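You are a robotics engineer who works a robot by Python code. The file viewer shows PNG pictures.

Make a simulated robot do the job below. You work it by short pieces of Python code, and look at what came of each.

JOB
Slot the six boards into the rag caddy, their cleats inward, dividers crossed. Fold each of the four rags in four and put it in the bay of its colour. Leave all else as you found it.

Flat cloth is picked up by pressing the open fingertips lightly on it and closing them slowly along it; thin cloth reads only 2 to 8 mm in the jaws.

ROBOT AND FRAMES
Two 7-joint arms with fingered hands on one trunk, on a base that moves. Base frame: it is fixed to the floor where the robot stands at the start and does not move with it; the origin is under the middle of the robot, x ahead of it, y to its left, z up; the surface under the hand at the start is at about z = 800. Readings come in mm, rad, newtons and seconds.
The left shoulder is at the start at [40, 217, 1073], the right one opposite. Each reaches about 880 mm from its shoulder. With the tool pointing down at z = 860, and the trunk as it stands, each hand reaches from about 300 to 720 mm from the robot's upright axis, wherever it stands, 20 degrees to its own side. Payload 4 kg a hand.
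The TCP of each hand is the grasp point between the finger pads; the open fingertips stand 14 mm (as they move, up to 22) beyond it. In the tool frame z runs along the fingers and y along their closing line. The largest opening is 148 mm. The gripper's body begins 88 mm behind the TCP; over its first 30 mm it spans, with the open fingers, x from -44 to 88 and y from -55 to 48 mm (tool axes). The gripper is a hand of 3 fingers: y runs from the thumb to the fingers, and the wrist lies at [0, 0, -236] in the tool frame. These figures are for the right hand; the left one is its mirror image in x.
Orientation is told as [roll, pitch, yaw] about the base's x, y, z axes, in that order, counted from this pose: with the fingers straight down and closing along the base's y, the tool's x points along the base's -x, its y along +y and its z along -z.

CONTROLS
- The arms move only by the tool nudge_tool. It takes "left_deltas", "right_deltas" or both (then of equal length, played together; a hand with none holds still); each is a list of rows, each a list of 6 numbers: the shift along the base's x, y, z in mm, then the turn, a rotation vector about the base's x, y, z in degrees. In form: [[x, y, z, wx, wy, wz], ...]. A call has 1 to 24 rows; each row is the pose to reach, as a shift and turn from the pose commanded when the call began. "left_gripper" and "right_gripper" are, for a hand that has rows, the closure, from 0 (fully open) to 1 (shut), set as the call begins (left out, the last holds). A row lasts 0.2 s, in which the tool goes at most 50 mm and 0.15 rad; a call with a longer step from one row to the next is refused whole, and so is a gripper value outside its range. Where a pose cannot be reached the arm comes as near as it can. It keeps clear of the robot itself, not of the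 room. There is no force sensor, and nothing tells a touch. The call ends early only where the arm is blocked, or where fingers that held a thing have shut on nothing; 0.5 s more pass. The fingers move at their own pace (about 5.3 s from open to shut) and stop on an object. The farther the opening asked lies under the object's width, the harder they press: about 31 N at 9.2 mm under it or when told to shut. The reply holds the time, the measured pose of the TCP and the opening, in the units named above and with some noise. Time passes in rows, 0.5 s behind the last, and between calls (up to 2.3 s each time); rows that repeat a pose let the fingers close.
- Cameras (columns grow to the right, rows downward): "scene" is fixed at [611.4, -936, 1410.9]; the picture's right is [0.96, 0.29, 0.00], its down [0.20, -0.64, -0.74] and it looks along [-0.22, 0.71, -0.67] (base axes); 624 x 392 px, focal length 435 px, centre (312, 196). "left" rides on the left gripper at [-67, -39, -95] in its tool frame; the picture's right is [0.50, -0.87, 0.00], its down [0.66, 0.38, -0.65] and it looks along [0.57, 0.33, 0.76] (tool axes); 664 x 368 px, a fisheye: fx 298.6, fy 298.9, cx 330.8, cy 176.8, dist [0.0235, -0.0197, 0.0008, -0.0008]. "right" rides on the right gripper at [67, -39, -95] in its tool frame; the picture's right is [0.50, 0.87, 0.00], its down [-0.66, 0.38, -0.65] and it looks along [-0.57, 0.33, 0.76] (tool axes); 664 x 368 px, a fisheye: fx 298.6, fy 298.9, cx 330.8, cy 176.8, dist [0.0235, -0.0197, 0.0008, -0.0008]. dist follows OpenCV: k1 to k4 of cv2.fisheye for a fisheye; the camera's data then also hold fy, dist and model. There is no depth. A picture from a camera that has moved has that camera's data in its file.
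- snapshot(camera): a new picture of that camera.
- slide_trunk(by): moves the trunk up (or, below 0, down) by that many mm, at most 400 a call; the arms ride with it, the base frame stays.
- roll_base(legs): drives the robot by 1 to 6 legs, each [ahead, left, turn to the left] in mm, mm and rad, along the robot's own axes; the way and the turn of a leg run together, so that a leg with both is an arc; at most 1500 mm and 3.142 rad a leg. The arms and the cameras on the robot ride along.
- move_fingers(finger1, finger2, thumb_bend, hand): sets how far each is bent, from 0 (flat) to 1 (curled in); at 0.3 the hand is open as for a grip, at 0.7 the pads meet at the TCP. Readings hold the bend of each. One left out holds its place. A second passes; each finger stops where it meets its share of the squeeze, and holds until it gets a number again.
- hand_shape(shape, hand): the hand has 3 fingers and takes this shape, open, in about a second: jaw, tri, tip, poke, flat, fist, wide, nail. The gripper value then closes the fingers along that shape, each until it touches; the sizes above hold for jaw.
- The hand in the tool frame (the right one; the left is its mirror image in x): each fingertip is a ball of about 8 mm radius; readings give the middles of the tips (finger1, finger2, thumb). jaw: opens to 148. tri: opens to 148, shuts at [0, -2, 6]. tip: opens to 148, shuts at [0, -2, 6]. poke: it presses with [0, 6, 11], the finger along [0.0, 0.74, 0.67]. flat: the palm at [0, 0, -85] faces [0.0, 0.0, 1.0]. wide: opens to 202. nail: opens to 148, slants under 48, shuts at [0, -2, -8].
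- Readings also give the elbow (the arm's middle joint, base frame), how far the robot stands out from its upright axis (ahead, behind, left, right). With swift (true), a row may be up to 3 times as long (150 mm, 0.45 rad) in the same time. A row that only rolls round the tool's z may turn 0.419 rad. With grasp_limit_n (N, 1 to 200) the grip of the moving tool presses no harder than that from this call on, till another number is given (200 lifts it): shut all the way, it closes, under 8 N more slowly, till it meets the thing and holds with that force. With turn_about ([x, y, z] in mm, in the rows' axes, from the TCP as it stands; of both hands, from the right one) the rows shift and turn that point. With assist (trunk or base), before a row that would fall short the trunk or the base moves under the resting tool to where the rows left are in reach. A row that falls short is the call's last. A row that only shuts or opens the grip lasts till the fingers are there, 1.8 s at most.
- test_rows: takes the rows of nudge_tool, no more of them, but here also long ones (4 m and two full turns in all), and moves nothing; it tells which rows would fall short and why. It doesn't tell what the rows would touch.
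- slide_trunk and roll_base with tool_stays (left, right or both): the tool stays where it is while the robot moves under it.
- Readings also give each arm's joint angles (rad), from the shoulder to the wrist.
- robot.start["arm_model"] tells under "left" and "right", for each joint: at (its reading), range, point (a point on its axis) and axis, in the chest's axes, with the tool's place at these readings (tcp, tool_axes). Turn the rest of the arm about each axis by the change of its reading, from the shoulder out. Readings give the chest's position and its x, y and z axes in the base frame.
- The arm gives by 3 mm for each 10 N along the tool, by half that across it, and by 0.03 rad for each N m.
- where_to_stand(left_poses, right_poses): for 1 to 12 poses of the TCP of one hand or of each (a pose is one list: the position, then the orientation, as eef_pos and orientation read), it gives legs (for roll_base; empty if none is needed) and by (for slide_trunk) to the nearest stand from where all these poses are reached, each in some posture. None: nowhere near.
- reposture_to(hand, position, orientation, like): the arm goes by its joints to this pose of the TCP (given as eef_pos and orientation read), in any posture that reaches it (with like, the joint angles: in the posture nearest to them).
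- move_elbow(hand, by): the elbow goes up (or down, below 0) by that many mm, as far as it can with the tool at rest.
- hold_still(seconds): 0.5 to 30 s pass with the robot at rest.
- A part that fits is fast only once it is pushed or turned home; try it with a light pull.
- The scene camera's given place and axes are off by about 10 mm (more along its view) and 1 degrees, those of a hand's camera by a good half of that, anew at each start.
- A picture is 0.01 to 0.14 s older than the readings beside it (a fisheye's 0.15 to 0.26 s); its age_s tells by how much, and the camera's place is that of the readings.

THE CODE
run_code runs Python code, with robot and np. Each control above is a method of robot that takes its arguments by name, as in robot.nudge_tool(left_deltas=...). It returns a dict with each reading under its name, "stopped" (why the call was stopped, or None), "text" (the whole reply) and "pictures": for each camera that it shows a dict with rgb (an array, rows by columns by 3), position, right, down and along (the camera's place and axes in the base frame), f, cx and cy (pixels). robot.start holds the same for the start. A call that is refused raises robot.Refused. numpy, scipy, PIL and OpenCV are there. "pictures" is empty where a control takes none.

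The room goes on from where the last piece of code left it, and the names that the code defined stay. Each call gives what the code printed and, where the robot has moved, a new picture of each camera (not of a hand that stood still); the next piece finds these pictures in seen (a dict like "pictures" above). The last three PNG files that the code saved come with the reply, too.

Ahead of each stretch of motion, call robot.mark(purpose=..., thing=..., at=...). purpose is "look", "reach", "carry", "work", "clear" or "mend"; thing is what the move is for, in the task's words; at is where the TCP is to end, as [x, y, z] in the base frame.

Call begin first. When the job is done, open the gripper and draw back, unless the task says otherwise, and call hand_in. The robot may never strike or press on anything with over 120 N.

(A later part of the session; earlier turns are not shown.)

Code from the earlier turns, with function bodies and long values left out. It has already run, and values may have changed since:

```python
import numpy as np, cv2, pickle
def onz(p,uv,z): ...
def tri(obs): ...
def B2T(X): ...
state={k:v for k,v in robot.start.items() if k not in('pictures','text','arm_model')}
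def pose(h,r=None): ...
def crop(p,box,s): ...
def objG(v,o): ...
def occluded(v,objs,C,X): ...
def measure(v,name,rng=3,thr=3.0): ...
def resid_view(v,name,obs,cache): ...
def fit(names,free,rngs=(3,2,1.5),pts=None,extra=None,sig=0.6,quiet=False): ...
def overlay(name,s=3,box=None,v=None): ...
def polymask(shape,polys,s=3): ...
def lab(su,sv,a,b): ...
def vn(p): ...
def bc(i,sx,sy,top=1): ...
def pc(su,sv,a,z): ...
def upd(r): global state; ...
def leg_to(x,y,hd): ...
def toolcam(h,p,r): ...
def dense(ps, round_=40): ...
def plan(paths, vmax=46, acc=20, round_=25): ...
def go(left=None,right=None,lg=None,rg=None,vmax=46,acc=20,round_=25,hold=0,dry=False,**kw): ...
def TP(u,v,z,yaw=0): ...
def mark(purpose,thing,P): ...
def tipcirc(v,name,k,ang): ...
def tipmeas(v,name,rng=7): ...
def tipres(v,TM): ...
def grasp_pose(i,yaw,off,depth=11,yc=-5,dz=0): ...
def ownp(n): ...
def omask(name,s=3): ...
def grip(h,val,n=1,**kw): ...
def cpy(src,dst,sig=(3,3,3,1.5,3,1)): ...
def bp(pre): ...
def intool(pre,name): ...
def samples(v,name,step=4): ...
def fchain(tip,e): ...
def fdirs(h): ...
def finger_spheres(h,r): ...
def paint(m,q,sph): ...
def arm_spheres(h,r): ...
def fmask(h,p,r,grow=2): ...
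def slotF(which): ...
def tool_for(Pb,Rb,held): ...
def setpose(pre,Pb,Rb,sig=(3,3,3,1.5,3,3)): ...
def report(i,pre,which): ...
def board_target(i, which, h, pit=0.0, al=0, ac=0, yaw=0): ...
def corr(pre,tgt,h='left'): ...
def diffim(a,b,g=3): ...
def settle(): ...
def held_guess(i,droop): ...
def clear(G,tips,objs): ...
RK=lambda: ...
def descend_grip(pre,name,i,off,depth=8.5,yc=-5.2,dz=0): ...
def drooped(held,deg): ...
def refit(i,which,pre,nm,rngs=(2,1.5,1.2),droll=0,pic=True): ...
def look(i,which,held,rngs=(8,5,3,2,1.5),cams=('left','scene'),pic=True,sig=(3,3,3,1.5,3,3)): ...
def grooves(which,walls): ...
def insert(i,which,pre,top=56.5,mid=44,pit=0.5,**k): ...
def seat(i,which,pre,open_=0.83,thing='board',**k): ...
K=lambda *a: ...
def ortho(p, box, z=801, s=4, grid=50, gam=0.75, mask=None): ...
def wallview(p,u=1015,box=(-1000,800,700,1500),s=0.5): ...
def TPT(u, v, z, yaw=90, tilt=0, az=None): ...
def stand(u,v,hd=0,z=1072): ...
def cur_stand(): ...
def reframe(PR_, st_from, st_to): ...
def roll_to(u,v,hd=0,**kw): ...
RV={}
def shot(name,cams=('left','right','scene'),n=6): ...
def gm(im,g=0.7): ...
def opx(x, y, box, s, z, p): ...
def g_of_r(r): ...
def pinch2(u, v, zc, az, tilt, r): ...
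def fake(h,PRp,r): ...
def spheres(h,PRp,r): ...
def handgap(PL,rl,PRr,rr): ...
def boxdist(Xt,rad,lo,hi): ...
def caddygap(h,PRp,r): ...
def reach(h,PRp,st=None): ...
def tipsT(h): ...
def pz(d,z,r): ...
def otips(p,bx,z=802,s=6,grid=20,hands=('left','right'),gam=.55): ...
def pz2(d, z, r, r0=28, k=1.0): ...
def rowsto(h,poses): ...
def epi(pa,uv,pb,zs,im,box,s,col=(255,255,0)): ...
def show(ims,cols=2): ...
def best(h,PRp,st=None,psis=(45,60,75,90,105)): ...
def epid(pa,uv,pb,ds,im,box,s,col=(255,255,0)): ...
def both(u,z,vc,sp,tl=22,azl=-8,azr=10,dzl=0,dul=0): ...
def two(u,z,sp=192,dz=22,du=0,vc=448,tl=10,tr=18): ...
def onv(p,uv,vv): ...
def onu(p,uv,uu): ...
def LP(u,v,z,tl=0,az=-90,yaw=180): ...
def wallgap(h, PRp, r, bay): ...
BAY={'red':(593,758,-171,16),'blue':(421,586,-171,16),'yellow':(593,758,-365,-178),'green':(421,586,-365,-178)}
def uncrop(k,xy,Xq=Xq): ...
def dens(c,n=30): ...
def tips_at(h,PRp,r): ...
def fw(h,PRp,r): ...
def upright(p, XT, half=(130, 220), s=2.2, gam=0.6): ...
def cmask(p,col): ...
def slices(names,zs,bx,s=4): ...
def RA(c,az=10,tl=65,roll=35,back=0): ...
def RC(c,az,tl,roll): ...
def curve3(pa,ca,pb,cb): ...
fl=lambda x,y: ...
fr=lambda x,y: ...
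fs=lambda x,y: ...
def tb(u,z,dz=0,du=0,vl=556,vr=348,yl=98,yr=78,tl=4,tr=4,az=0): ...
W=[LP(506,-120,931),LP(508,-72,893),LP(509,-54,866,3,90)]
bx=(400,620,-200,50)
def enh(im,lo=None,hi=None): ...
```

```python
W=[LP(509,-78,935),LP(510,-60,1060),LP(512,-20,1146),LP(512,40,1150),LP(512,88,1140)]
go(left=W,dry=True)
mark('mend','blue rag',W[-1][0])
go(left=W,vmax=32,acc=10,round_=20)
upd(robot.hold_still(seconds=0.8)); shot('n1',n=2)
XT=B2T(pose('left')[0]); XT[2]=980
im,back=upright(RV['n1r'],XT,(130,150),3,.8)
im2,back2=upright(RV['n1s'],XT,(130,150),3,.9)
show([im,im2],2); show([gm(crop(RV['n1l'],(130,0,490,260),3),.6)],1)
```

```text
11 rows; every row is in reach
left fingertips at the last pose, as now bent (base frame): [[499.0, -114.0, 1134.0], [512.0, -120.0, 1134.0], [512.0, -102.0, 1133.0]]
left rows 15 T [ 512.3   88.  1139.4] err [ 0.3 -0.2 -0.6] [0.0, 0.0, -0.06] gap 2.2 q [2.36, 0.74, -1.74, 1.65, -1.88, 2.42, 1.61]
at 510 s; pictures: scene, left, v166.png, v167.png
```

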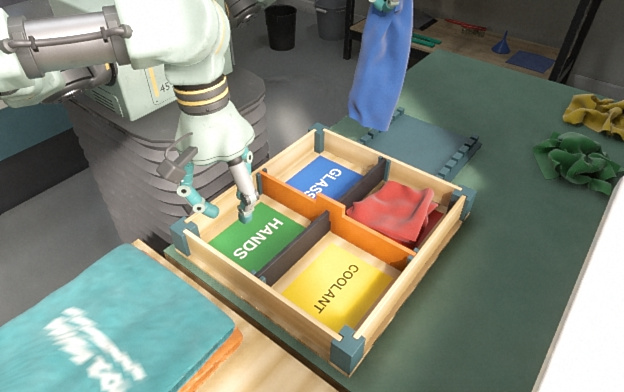

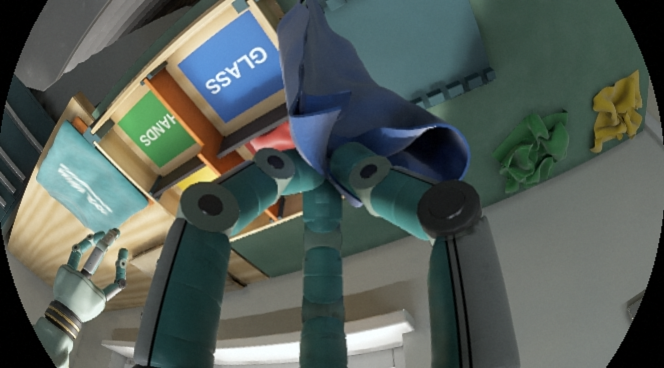

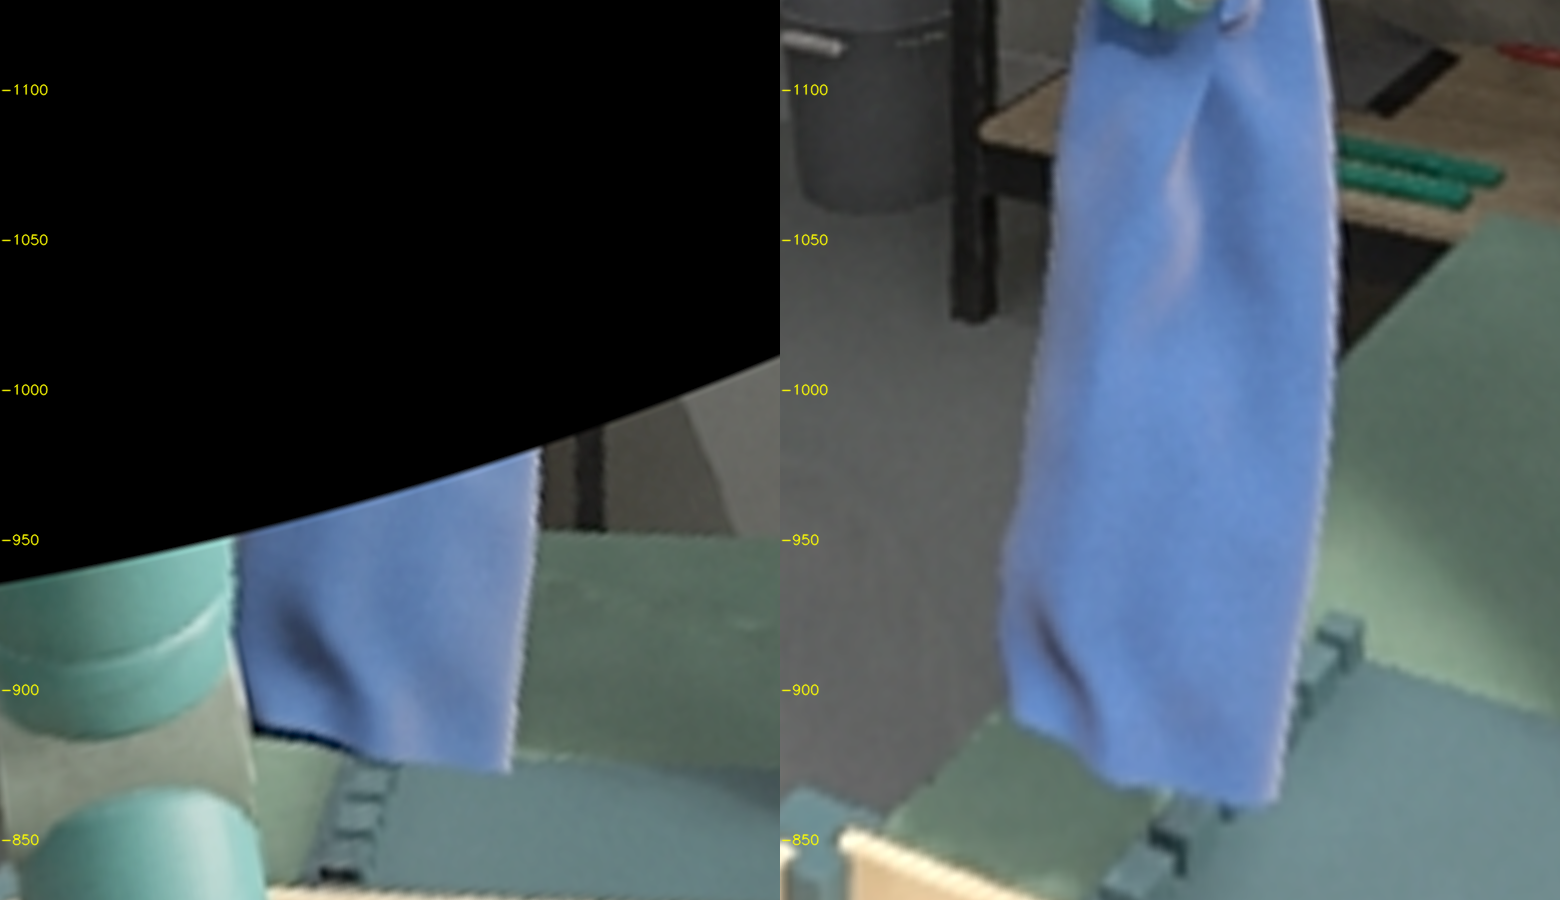

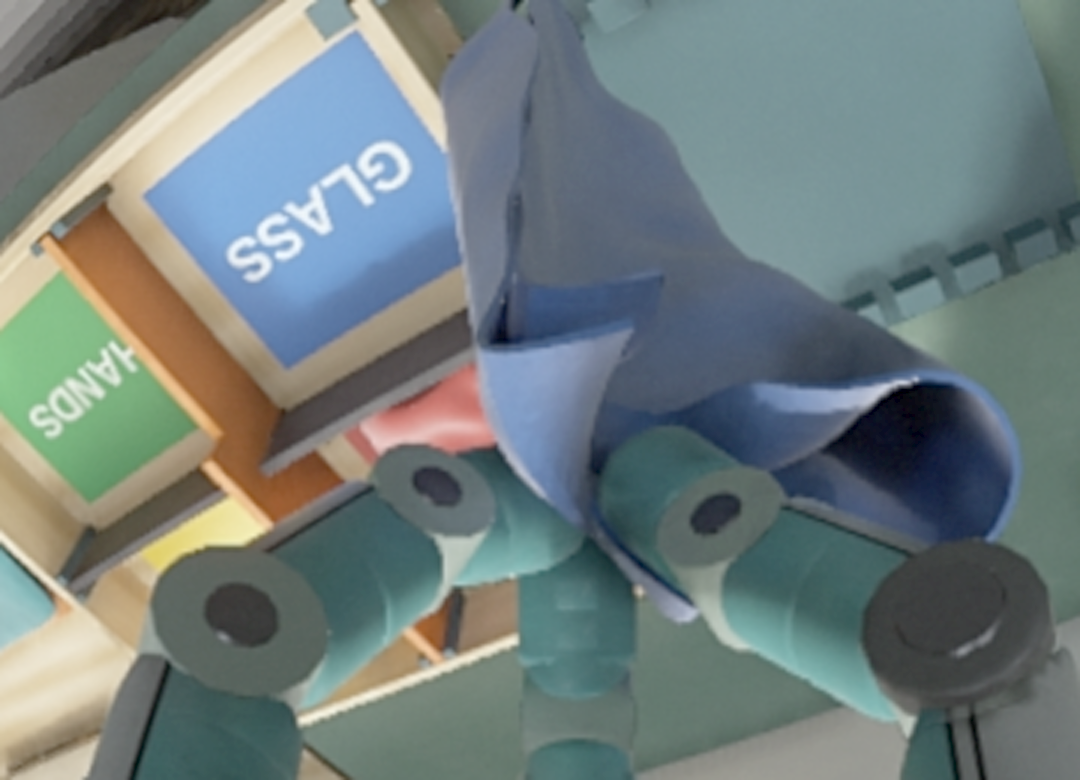

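```python
shot('n1',n=8)
show([enh(crop(RV['n1l'],(260,0,370,130),7),10,170),enh(crop(RV['n1s'],(335,60,415,145),10),30,230)],2)
show([enh(crop(RV['n1r'],(240,270,340,368),9),10,220)],1)
X,e=tri([back((510,771)),back2((1277-780,803))]); print(B2T(X),e)
X,e=tri([back((375,762)),back2((1115-780,785))]); print(B2T(X),e)
p=RV['n1l']
for uv in ((130+515/3,3),(130+447/3,70/3),(130+550/3,0),(130+660/3,120/3)):
    print(uv,[B2T(onz(p,np.array([uv]),z))[0].round(0).tolist() for z in (875,890,905)])
p,uv=back2((1013-780,715)); print([B2T(onz(p,np.array([uv]),z))[0].round(0).tolist() for z in (875,890,905)])
```

```text
[552.3  87.5 875. ] [0.0, 0.0]
[512.3  50.8 890. ] [0.4, 0.3]
(301.66666666666663, 3) [[466.0, 76.0, 875.0], [465.0, 79.0, 890.0], [464.0, 81.0, 905.0]]
(279.0, 23.333333333333332) [[473.0, 41.0, 875.0], [472.0, 45.0, 890.0], [470.0, 49.0, 905.0]]
(313.33333333333337, 0) [[470.0, 90.0, 875.0], [469.0, 91.0, 890.0], [467.0, 93.0, 905.0]]
(350.0, 40.0) [[533.0, 102.0, 875.0], [529.0, 104.0, 890.0], [526.0, 105.0, 905.0]]
[[452.0, 85.0, 875.0], [465.0, 65.0, 890.0], [478.0, 44.0, 905.0]]
at 510 s; pictures: v168.png, v169.png
```

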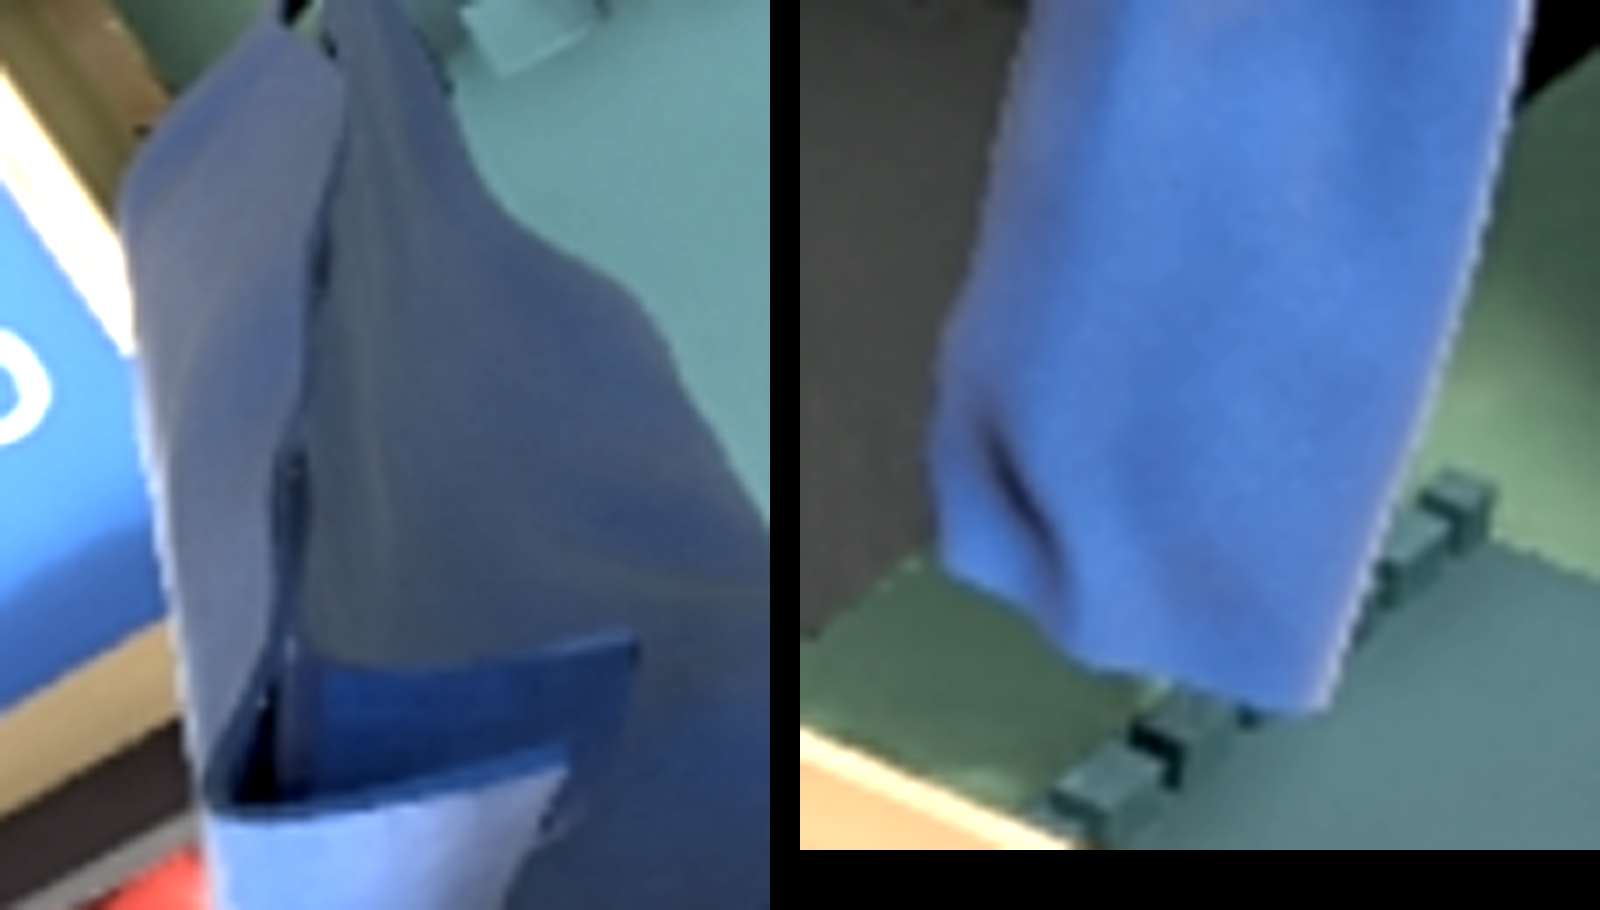

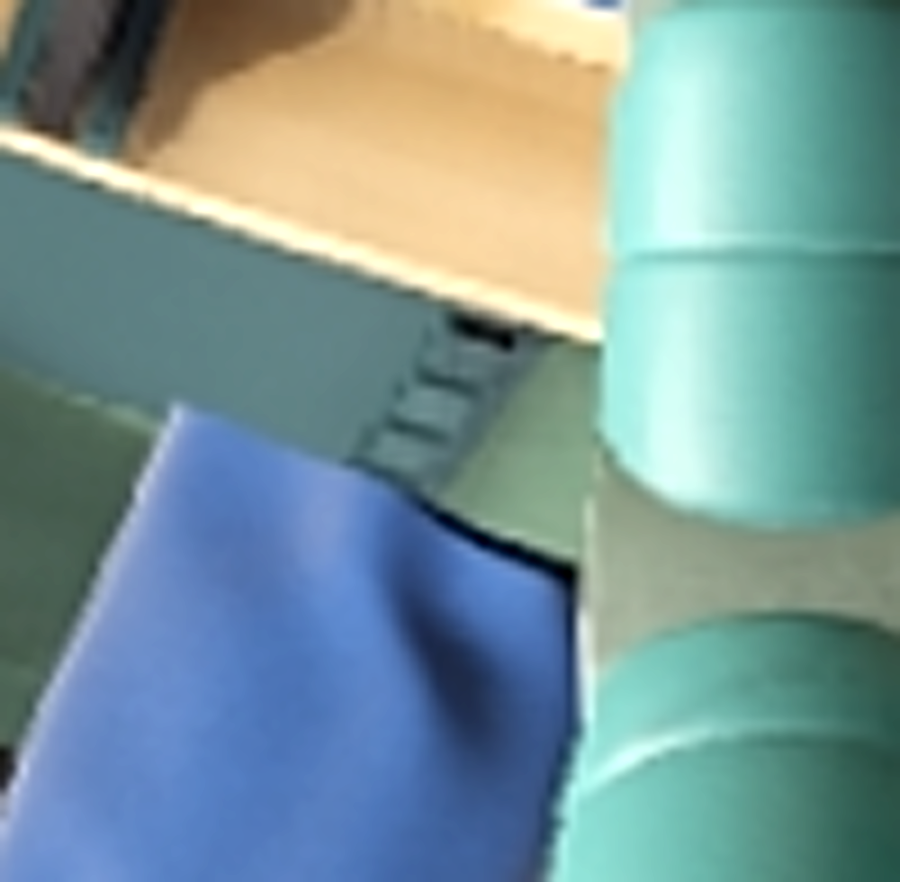

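```python
W=[LP(511,84,1092),LP(510,30,1067),LP(508,-40,1033),LP(506,-100,977),LP(504,-146,932)]
go(left=W,dry=True)
mark('mend','blue rag',W[-1][0])
go(left=W,vmax=26,acc=8,round_=15)
settle(); shot('n2',n=4)
bx=(400,620,-200,90)
show([gm(RV['n2l']['rgb'],.8),gm(crop(RV['n2s'],(250,80,430,230),4.5),1.0),otips(RV['n2l'],bx,855,2.6,20,gam=.8),gm(crop(RV['n2r'],(220,180,420,340),4),.9)],2)
```

```text
9 rows; every row is in reach
left fingertips at the last pose, as now bent (base frame): [[403.0, -327.0, 926.0], [416.0, -333.0, 926.0], [416.0, -315.0, 926.0]]
left rows 16 T [ 503.9 -146.2  932.5] err [-0.2 -0.2  0.5] [-0.15, -0.06, 0.46] gap 2.2 q [1.79, 0.28, -1.51, 1.88, -1.99, 1.98, 2.55]
at 515 s; pictures: scene, left, v170.png
```

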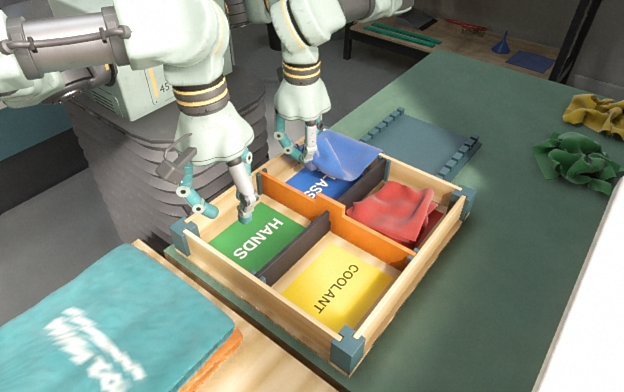

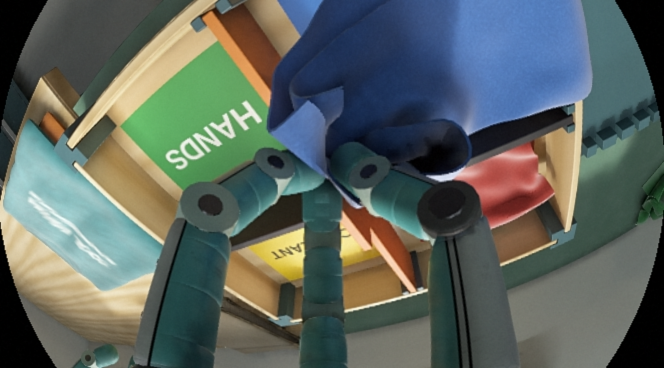

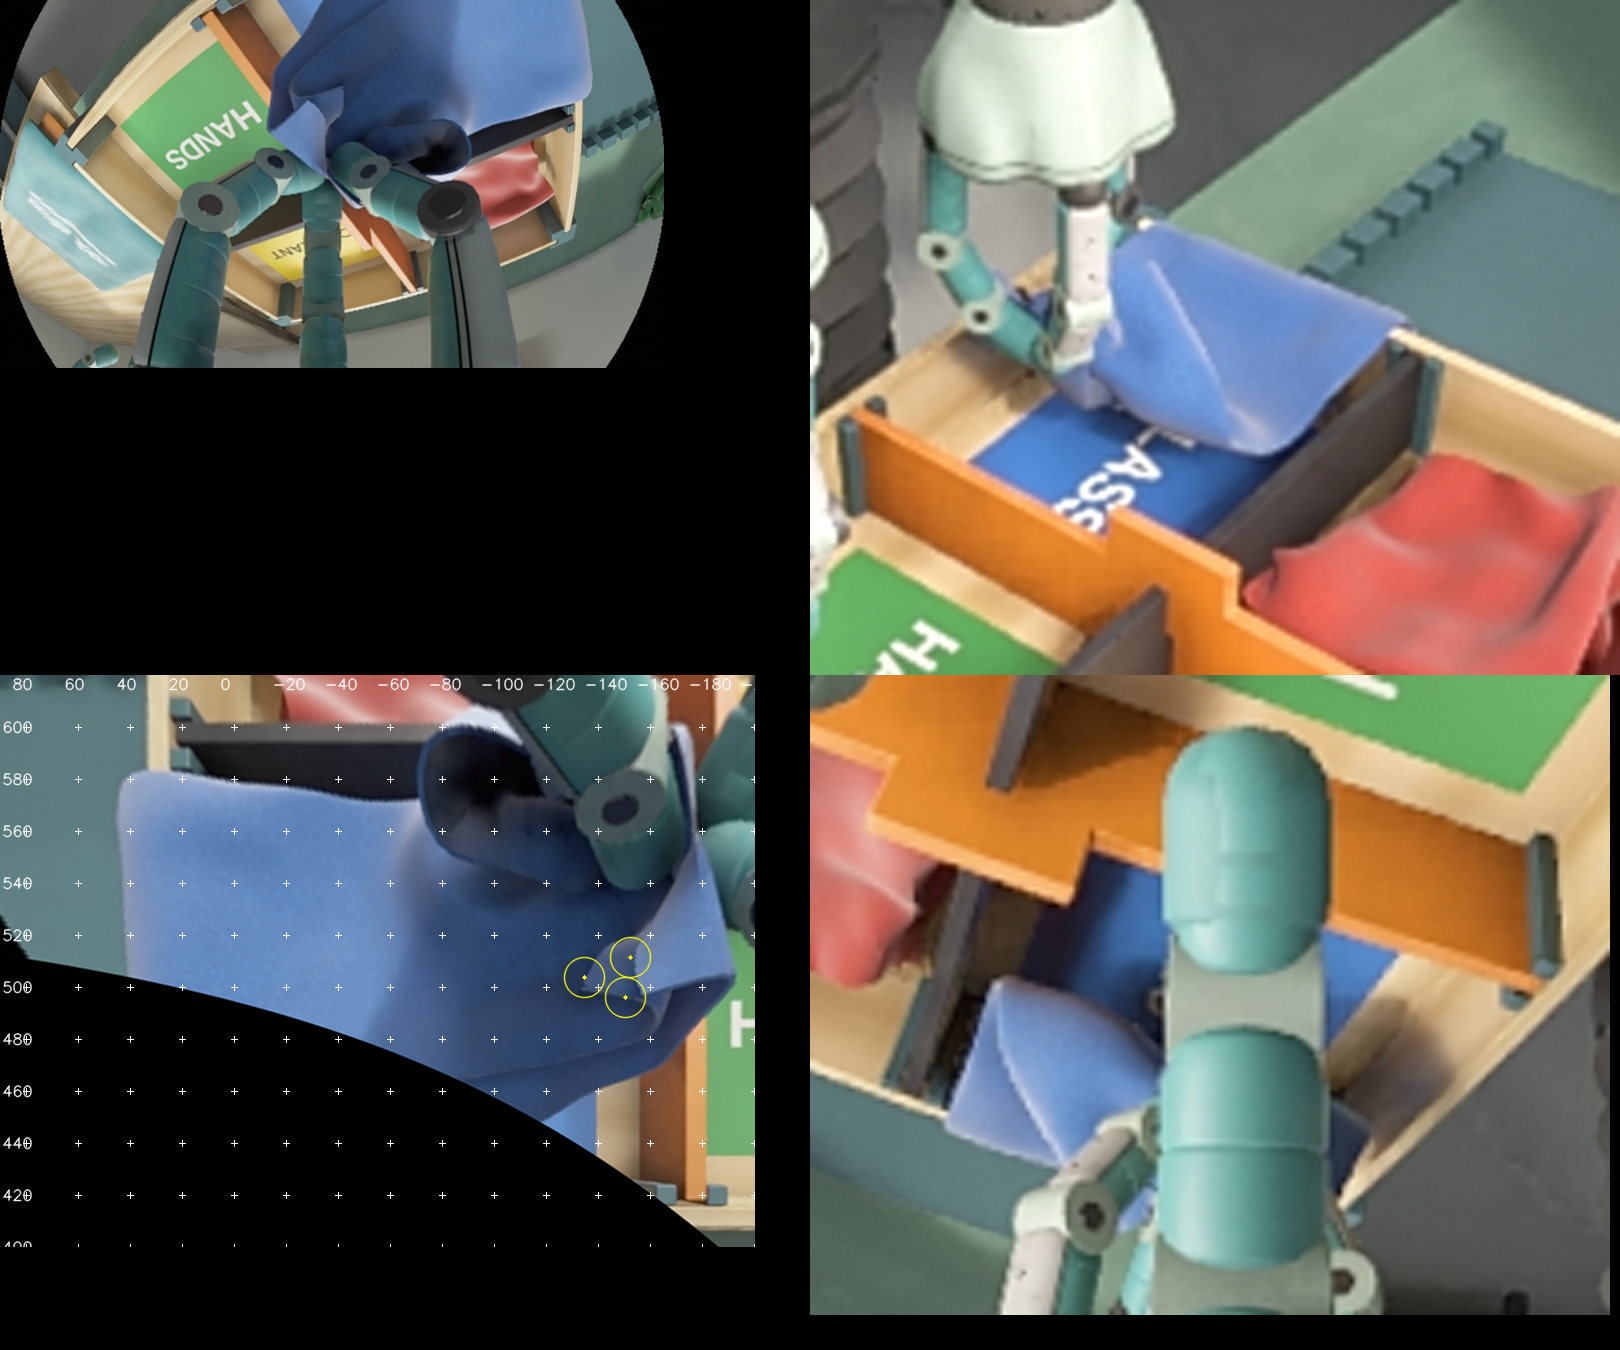

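```python
W=[LP(499,-172,910),LP(497,-205,900)]
print([np.round(wallgap('left',w,10,BAY['green']),0).tolist() for w in W],handgap(W[-1],10,pose('right'),27),caddygap('left',W[-1],10) if True else '')
```

```text
[[71.0, 78.0, 179.0, 34.0], [63.0, 73.0, 144.0, 28.0]] 64.91476732951787 23.799999999999887
at 515 s; pictures: none, as the robot has not moved
```

```python
Rw=[TPT(566,-392,1004,88,8,0),TPT(572,-425,1010,100,8,0)]
go(left=W,right=Rw,dry=True)
mark('mend','blue rag',W[-1][0])
go(left=W,right=Rw,vmax=16,acc=8,round_=12)
settle(); shot('n3',n=4)
bx=(400,620,-220,70)
show([gm(RV['n3l']['rgb'],.8),gm(crop(RV['n3s'],(250,80,430,230),4.5),1.0),otips(RV['n3l'],bx,815,2.6,20,gam=.8),gm(crop(RV['n3r'],(160,180,360,340),4),.9)],2)
```

```text
4 rows; every row is in reach
left fingertips at the last pose, as now bent (base frame): [[375.0, -379.0, 894.0], [387.0, -386.0, 894.0], [387.0, -367.0, 894.0]]
right fingertips at the last pose, as now bent (base frame): [[352.0, -630.0, 1003.0], [362.0, -583.0, 1002.0], [396.0, -615.0, 1008.0]]
left rows 9 T [ 496.7 -204.8  900.1] err [-0.2  0.3  0.1] [0.11, -0.04, -0.06] gap 2.2 q [1.73, 0.12, -1.53, 1.8, -2.04, 1.94, 2.62]
right rows 9 T [ 572.2 -425.3 1010.1] err [ 0.1 -0.3  0.1] [0.26, -0.2, -0.06] gap 38.4 q [2.25, 0.85, -1.96, 1.84, -1.8, 1.82, 0.16]
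at 518 s; pictures: scene, right, left, v171.png
```

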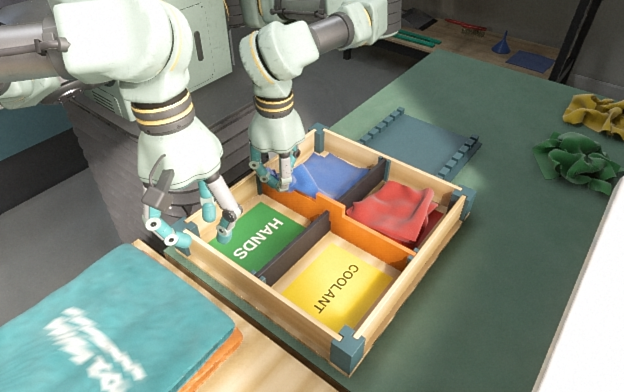

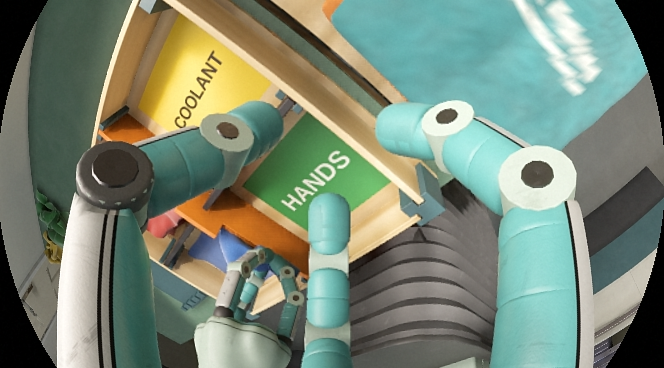

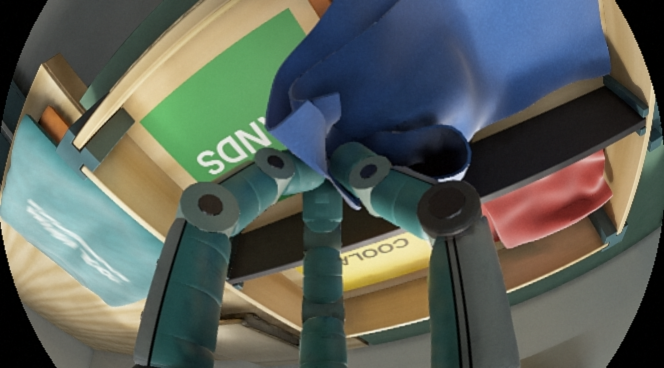

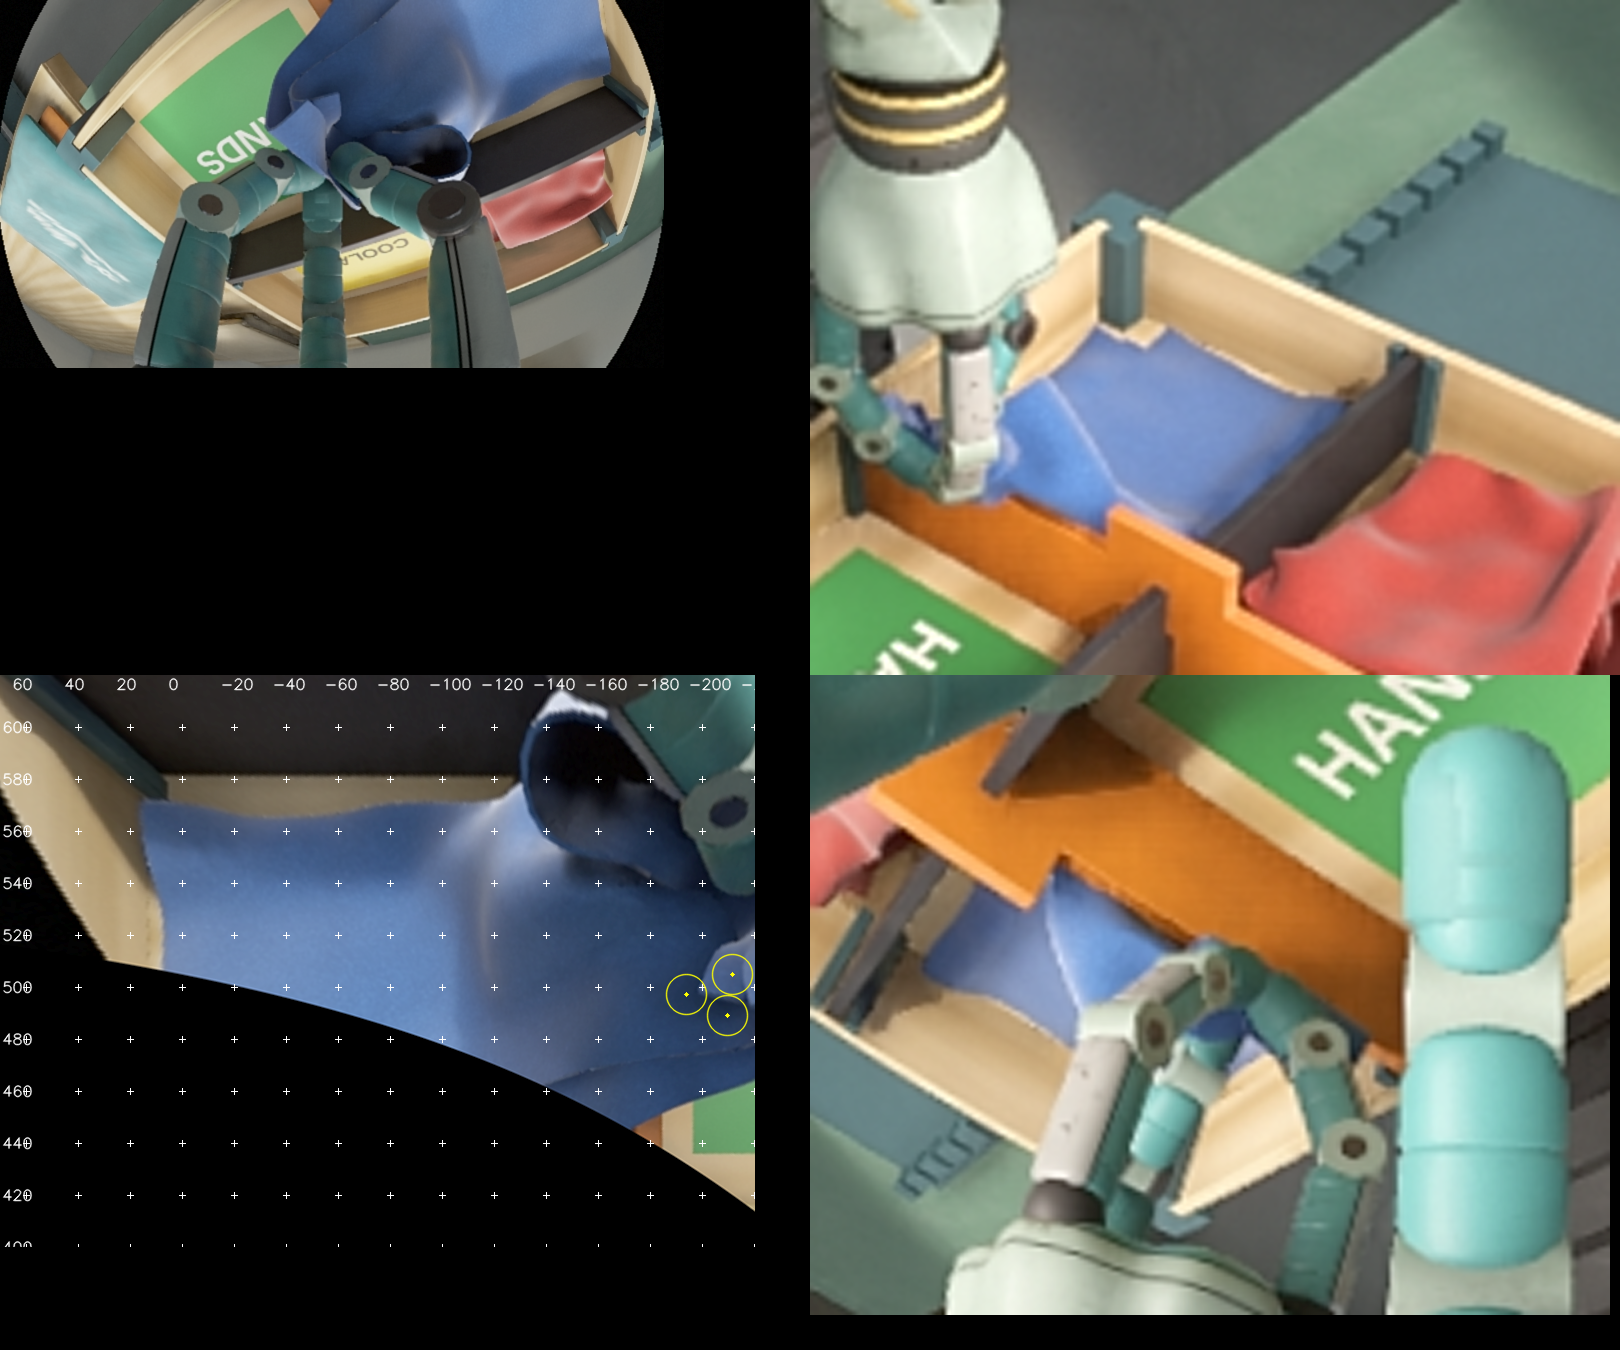

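```python
W=[LP(498,-228,896)]
print([np.round(wallgap('left',w,10,BAY['green']),0).tolist() for w in W],handgap(W[-1],10,pose('right'),27),caddygap('left',W[-1],10))
mark('work','blue rag',LP(505,-60,880)[0])
go(left=W,vmax=12,acc=8)
shot('n4',('left','scene'),n=2)
bx=(400,620,-220,70)
show([gm(crop(RV['n4s'],(250,80,430,230),4.5),1.0),otips(RV['n4s'],bx,810,2.6,20,gam=.9),otips(RV['n4l'],bx,812,2.6,20,gam=.8)],3)
```

```text
[[61.0, 69.0, 121.0, 40.0]] 103.56577548802815 19.799999999999887
left rows 3 T [ 498.4 -228.   896.5] err [ 0.3 -0.2  0.5] [0.11, -0.04, -0.06] gap 2.2 q [1.72, 0.05, -1.54, 1.73, -2.05, 1.93, 2.62]
scaled 0.782
at 519 s; pictures: scene, left, v172.png
```

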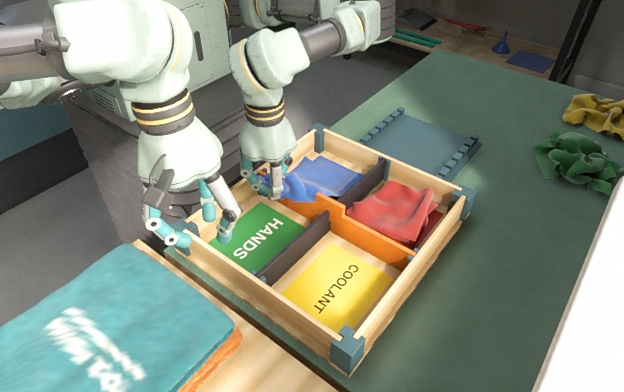

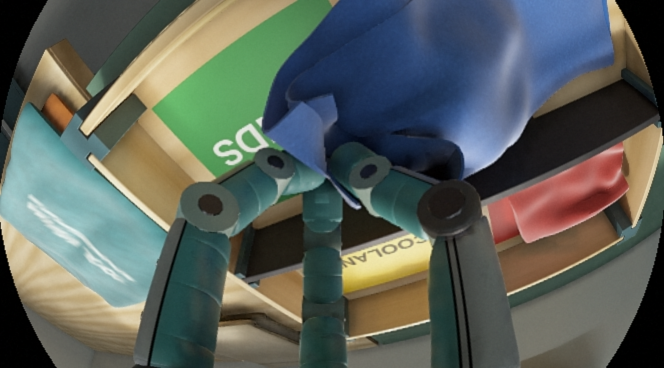

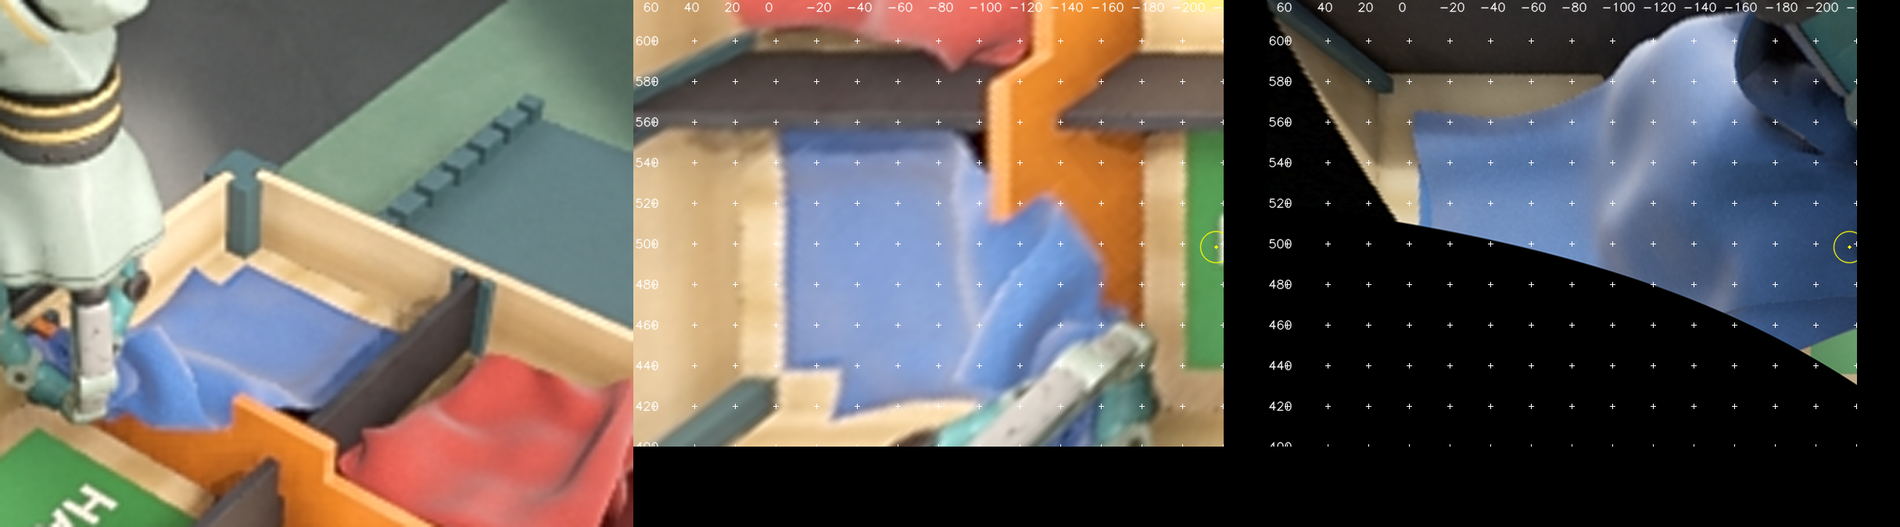

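```python
W=[LP(501,-195,925),LP(503,-155,934),LP(504,-108,926),LP(505,-60,890),LP(505,-40,862,4,90)]
print([np.round(wallgap('left',w,10,BAY['blue']),0).tolist() for w in W])
mark('work','blue rag',W[-1][0])
go(left=W,vmax=22,acc=8,round_=12)
settle(); shot('n5',n=6)
bx=(400,620,-200,50)
show([gm(RV['n5l']['rgb'],.8),gm(crop(RV['n5s'],(250,100,400,225),5),1.0),otips(RV['n5l'],bx,812,3,20,gam=.8),otips(RV['n5s'],bx,815,3,20,gam=.9)],2)
show([enh(crop(RV['n5l'],(110,0,450,270),4.5),10,220)],1)
```

```text
[[87.0, 91.0, 49.0, 185.0], [90.0, 91.0, 59.0, 157.0], [86.0, 85.0, 74.0, 113.0], [63.0, 60.0, 95.0, 53.0], [49.0, 46.0, 101.0, 23.0]]
left rows 13 T [504.4 -39.8 862.1] err [-0.4  0.4  0.1] [0.21, 0.04, -0.06] gap 2.2 q [1.7, 0.52, -1.64, 2.07, -2.1, 1.93, 2.48]
at 523 s; pictures: scene, left, v173.png, v174.png
```

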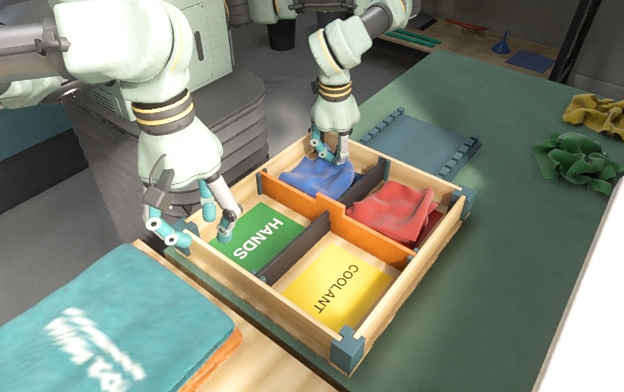

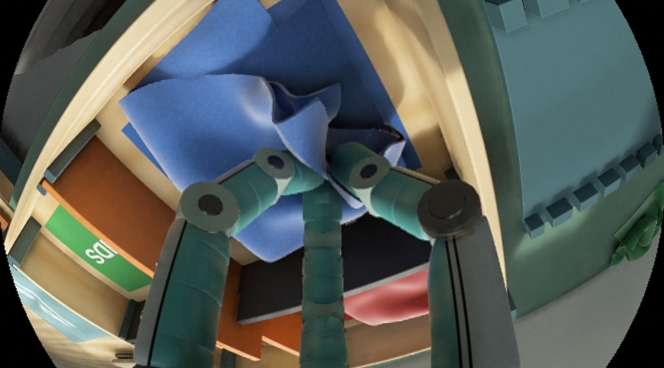

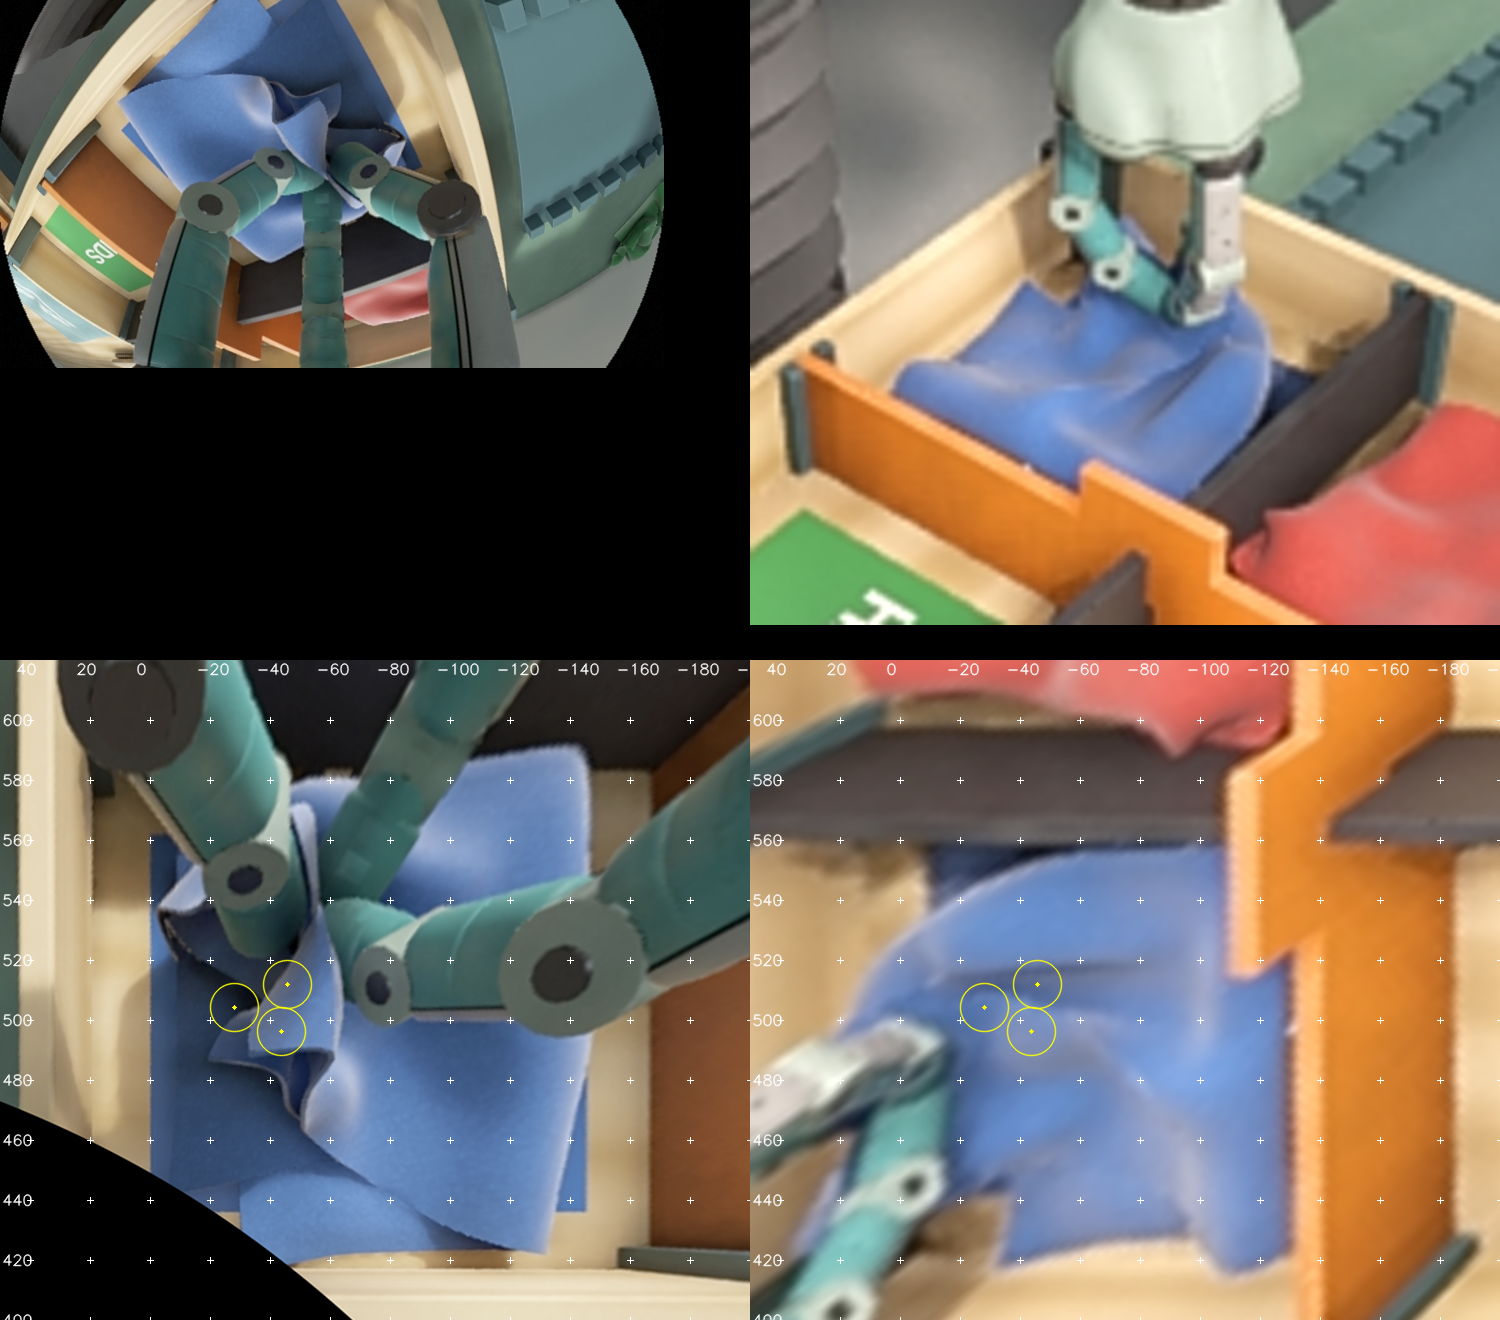

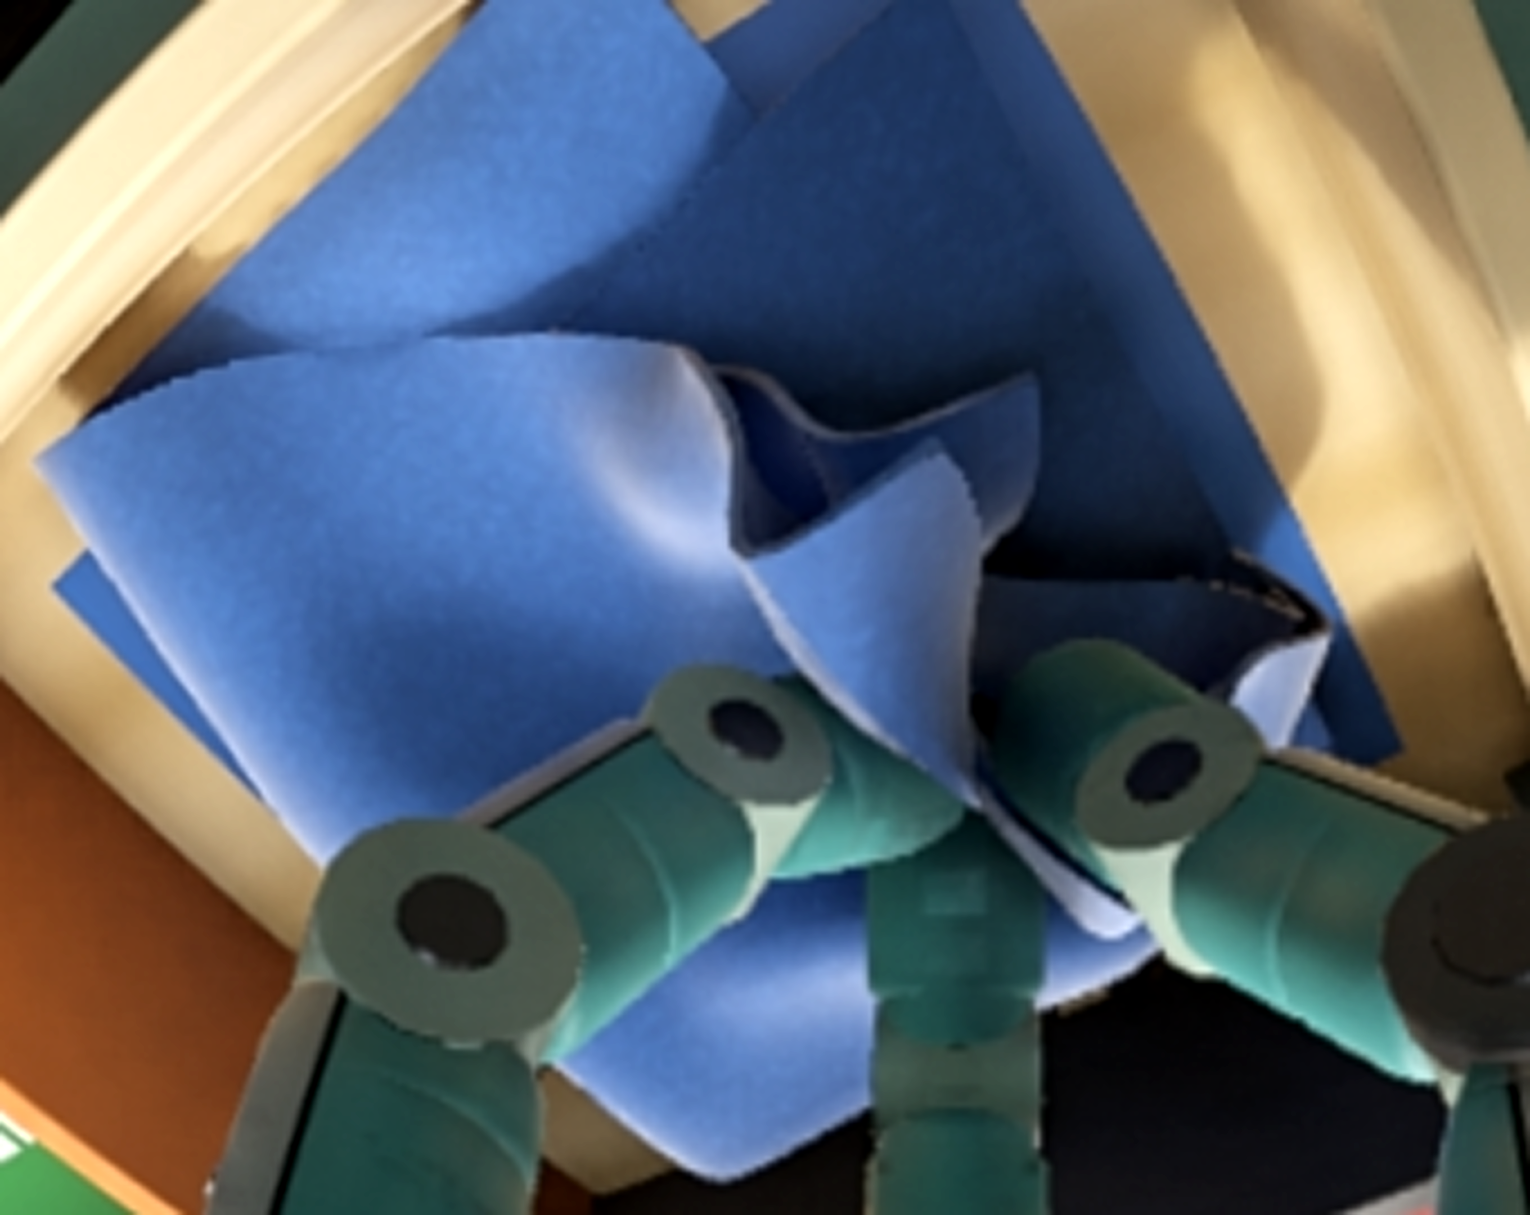

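```python
F=LP(498,-31,840,7,90)
print(np.round(wallgap('left',F,10,BAY['blue']),0),np.round(wallgap('left',F,21,BAY['blue']),0),np.round(wallgap('left',LP(498,-31,846,7,90),21,BAY['blue']),0))
mark('carry','blue rag',F[0])
go(left=[F],vmax=12,acc=8)
mark('clear','blue rag',LP(505,-60,960)[0])
r=upd(robot.nudge_tool(left_deltas=[[0,0,1.5*i,0,0,0] for i in range(1,6)],left_gripper=g_of_r(21)))
print(state['left_finger_gap'])
go(left=[LP(498,-33,885,6,90),LP(505,-60,965,0)],vmax=25,acc=8)
settle(); shot('n6',n=6)
bx=(400,620,-200,50)
show([gm(RV['n6l']['rgb'],.8),gm(crop(RV['n6s'],(250,100,400,225),5),1.0),ortho(RV['n6l'],bx,815,3,20,gam=.8),ortho(RV['n6s'],bx,815,3,20,gam=.9)],2)
```

```text
[ 30.  40. 102.   8.] [ 27.  37. 100.   2.] [ 30.  39. 101.   3.]
left rows 3 T [497.9 -31.  839.8] err [-0.1  0.1 -0.2] [-0.27, 0.11, -0.06] gap 2.2 q [1.68, 0.52, -1.69, 2.1, -2.15, 1.93, 2.51]
22.1
left rows 8 T [504.9 -60.1 965.3] err [-0.1 -0.   0.3] [0.16, -0.06, 0.06] gap 25.4 q [1.87, 0.5, -1.51, 1.98, -1.93, 2.04, 2.39]
at 528 s; pictures: scene, left, v175.png
```

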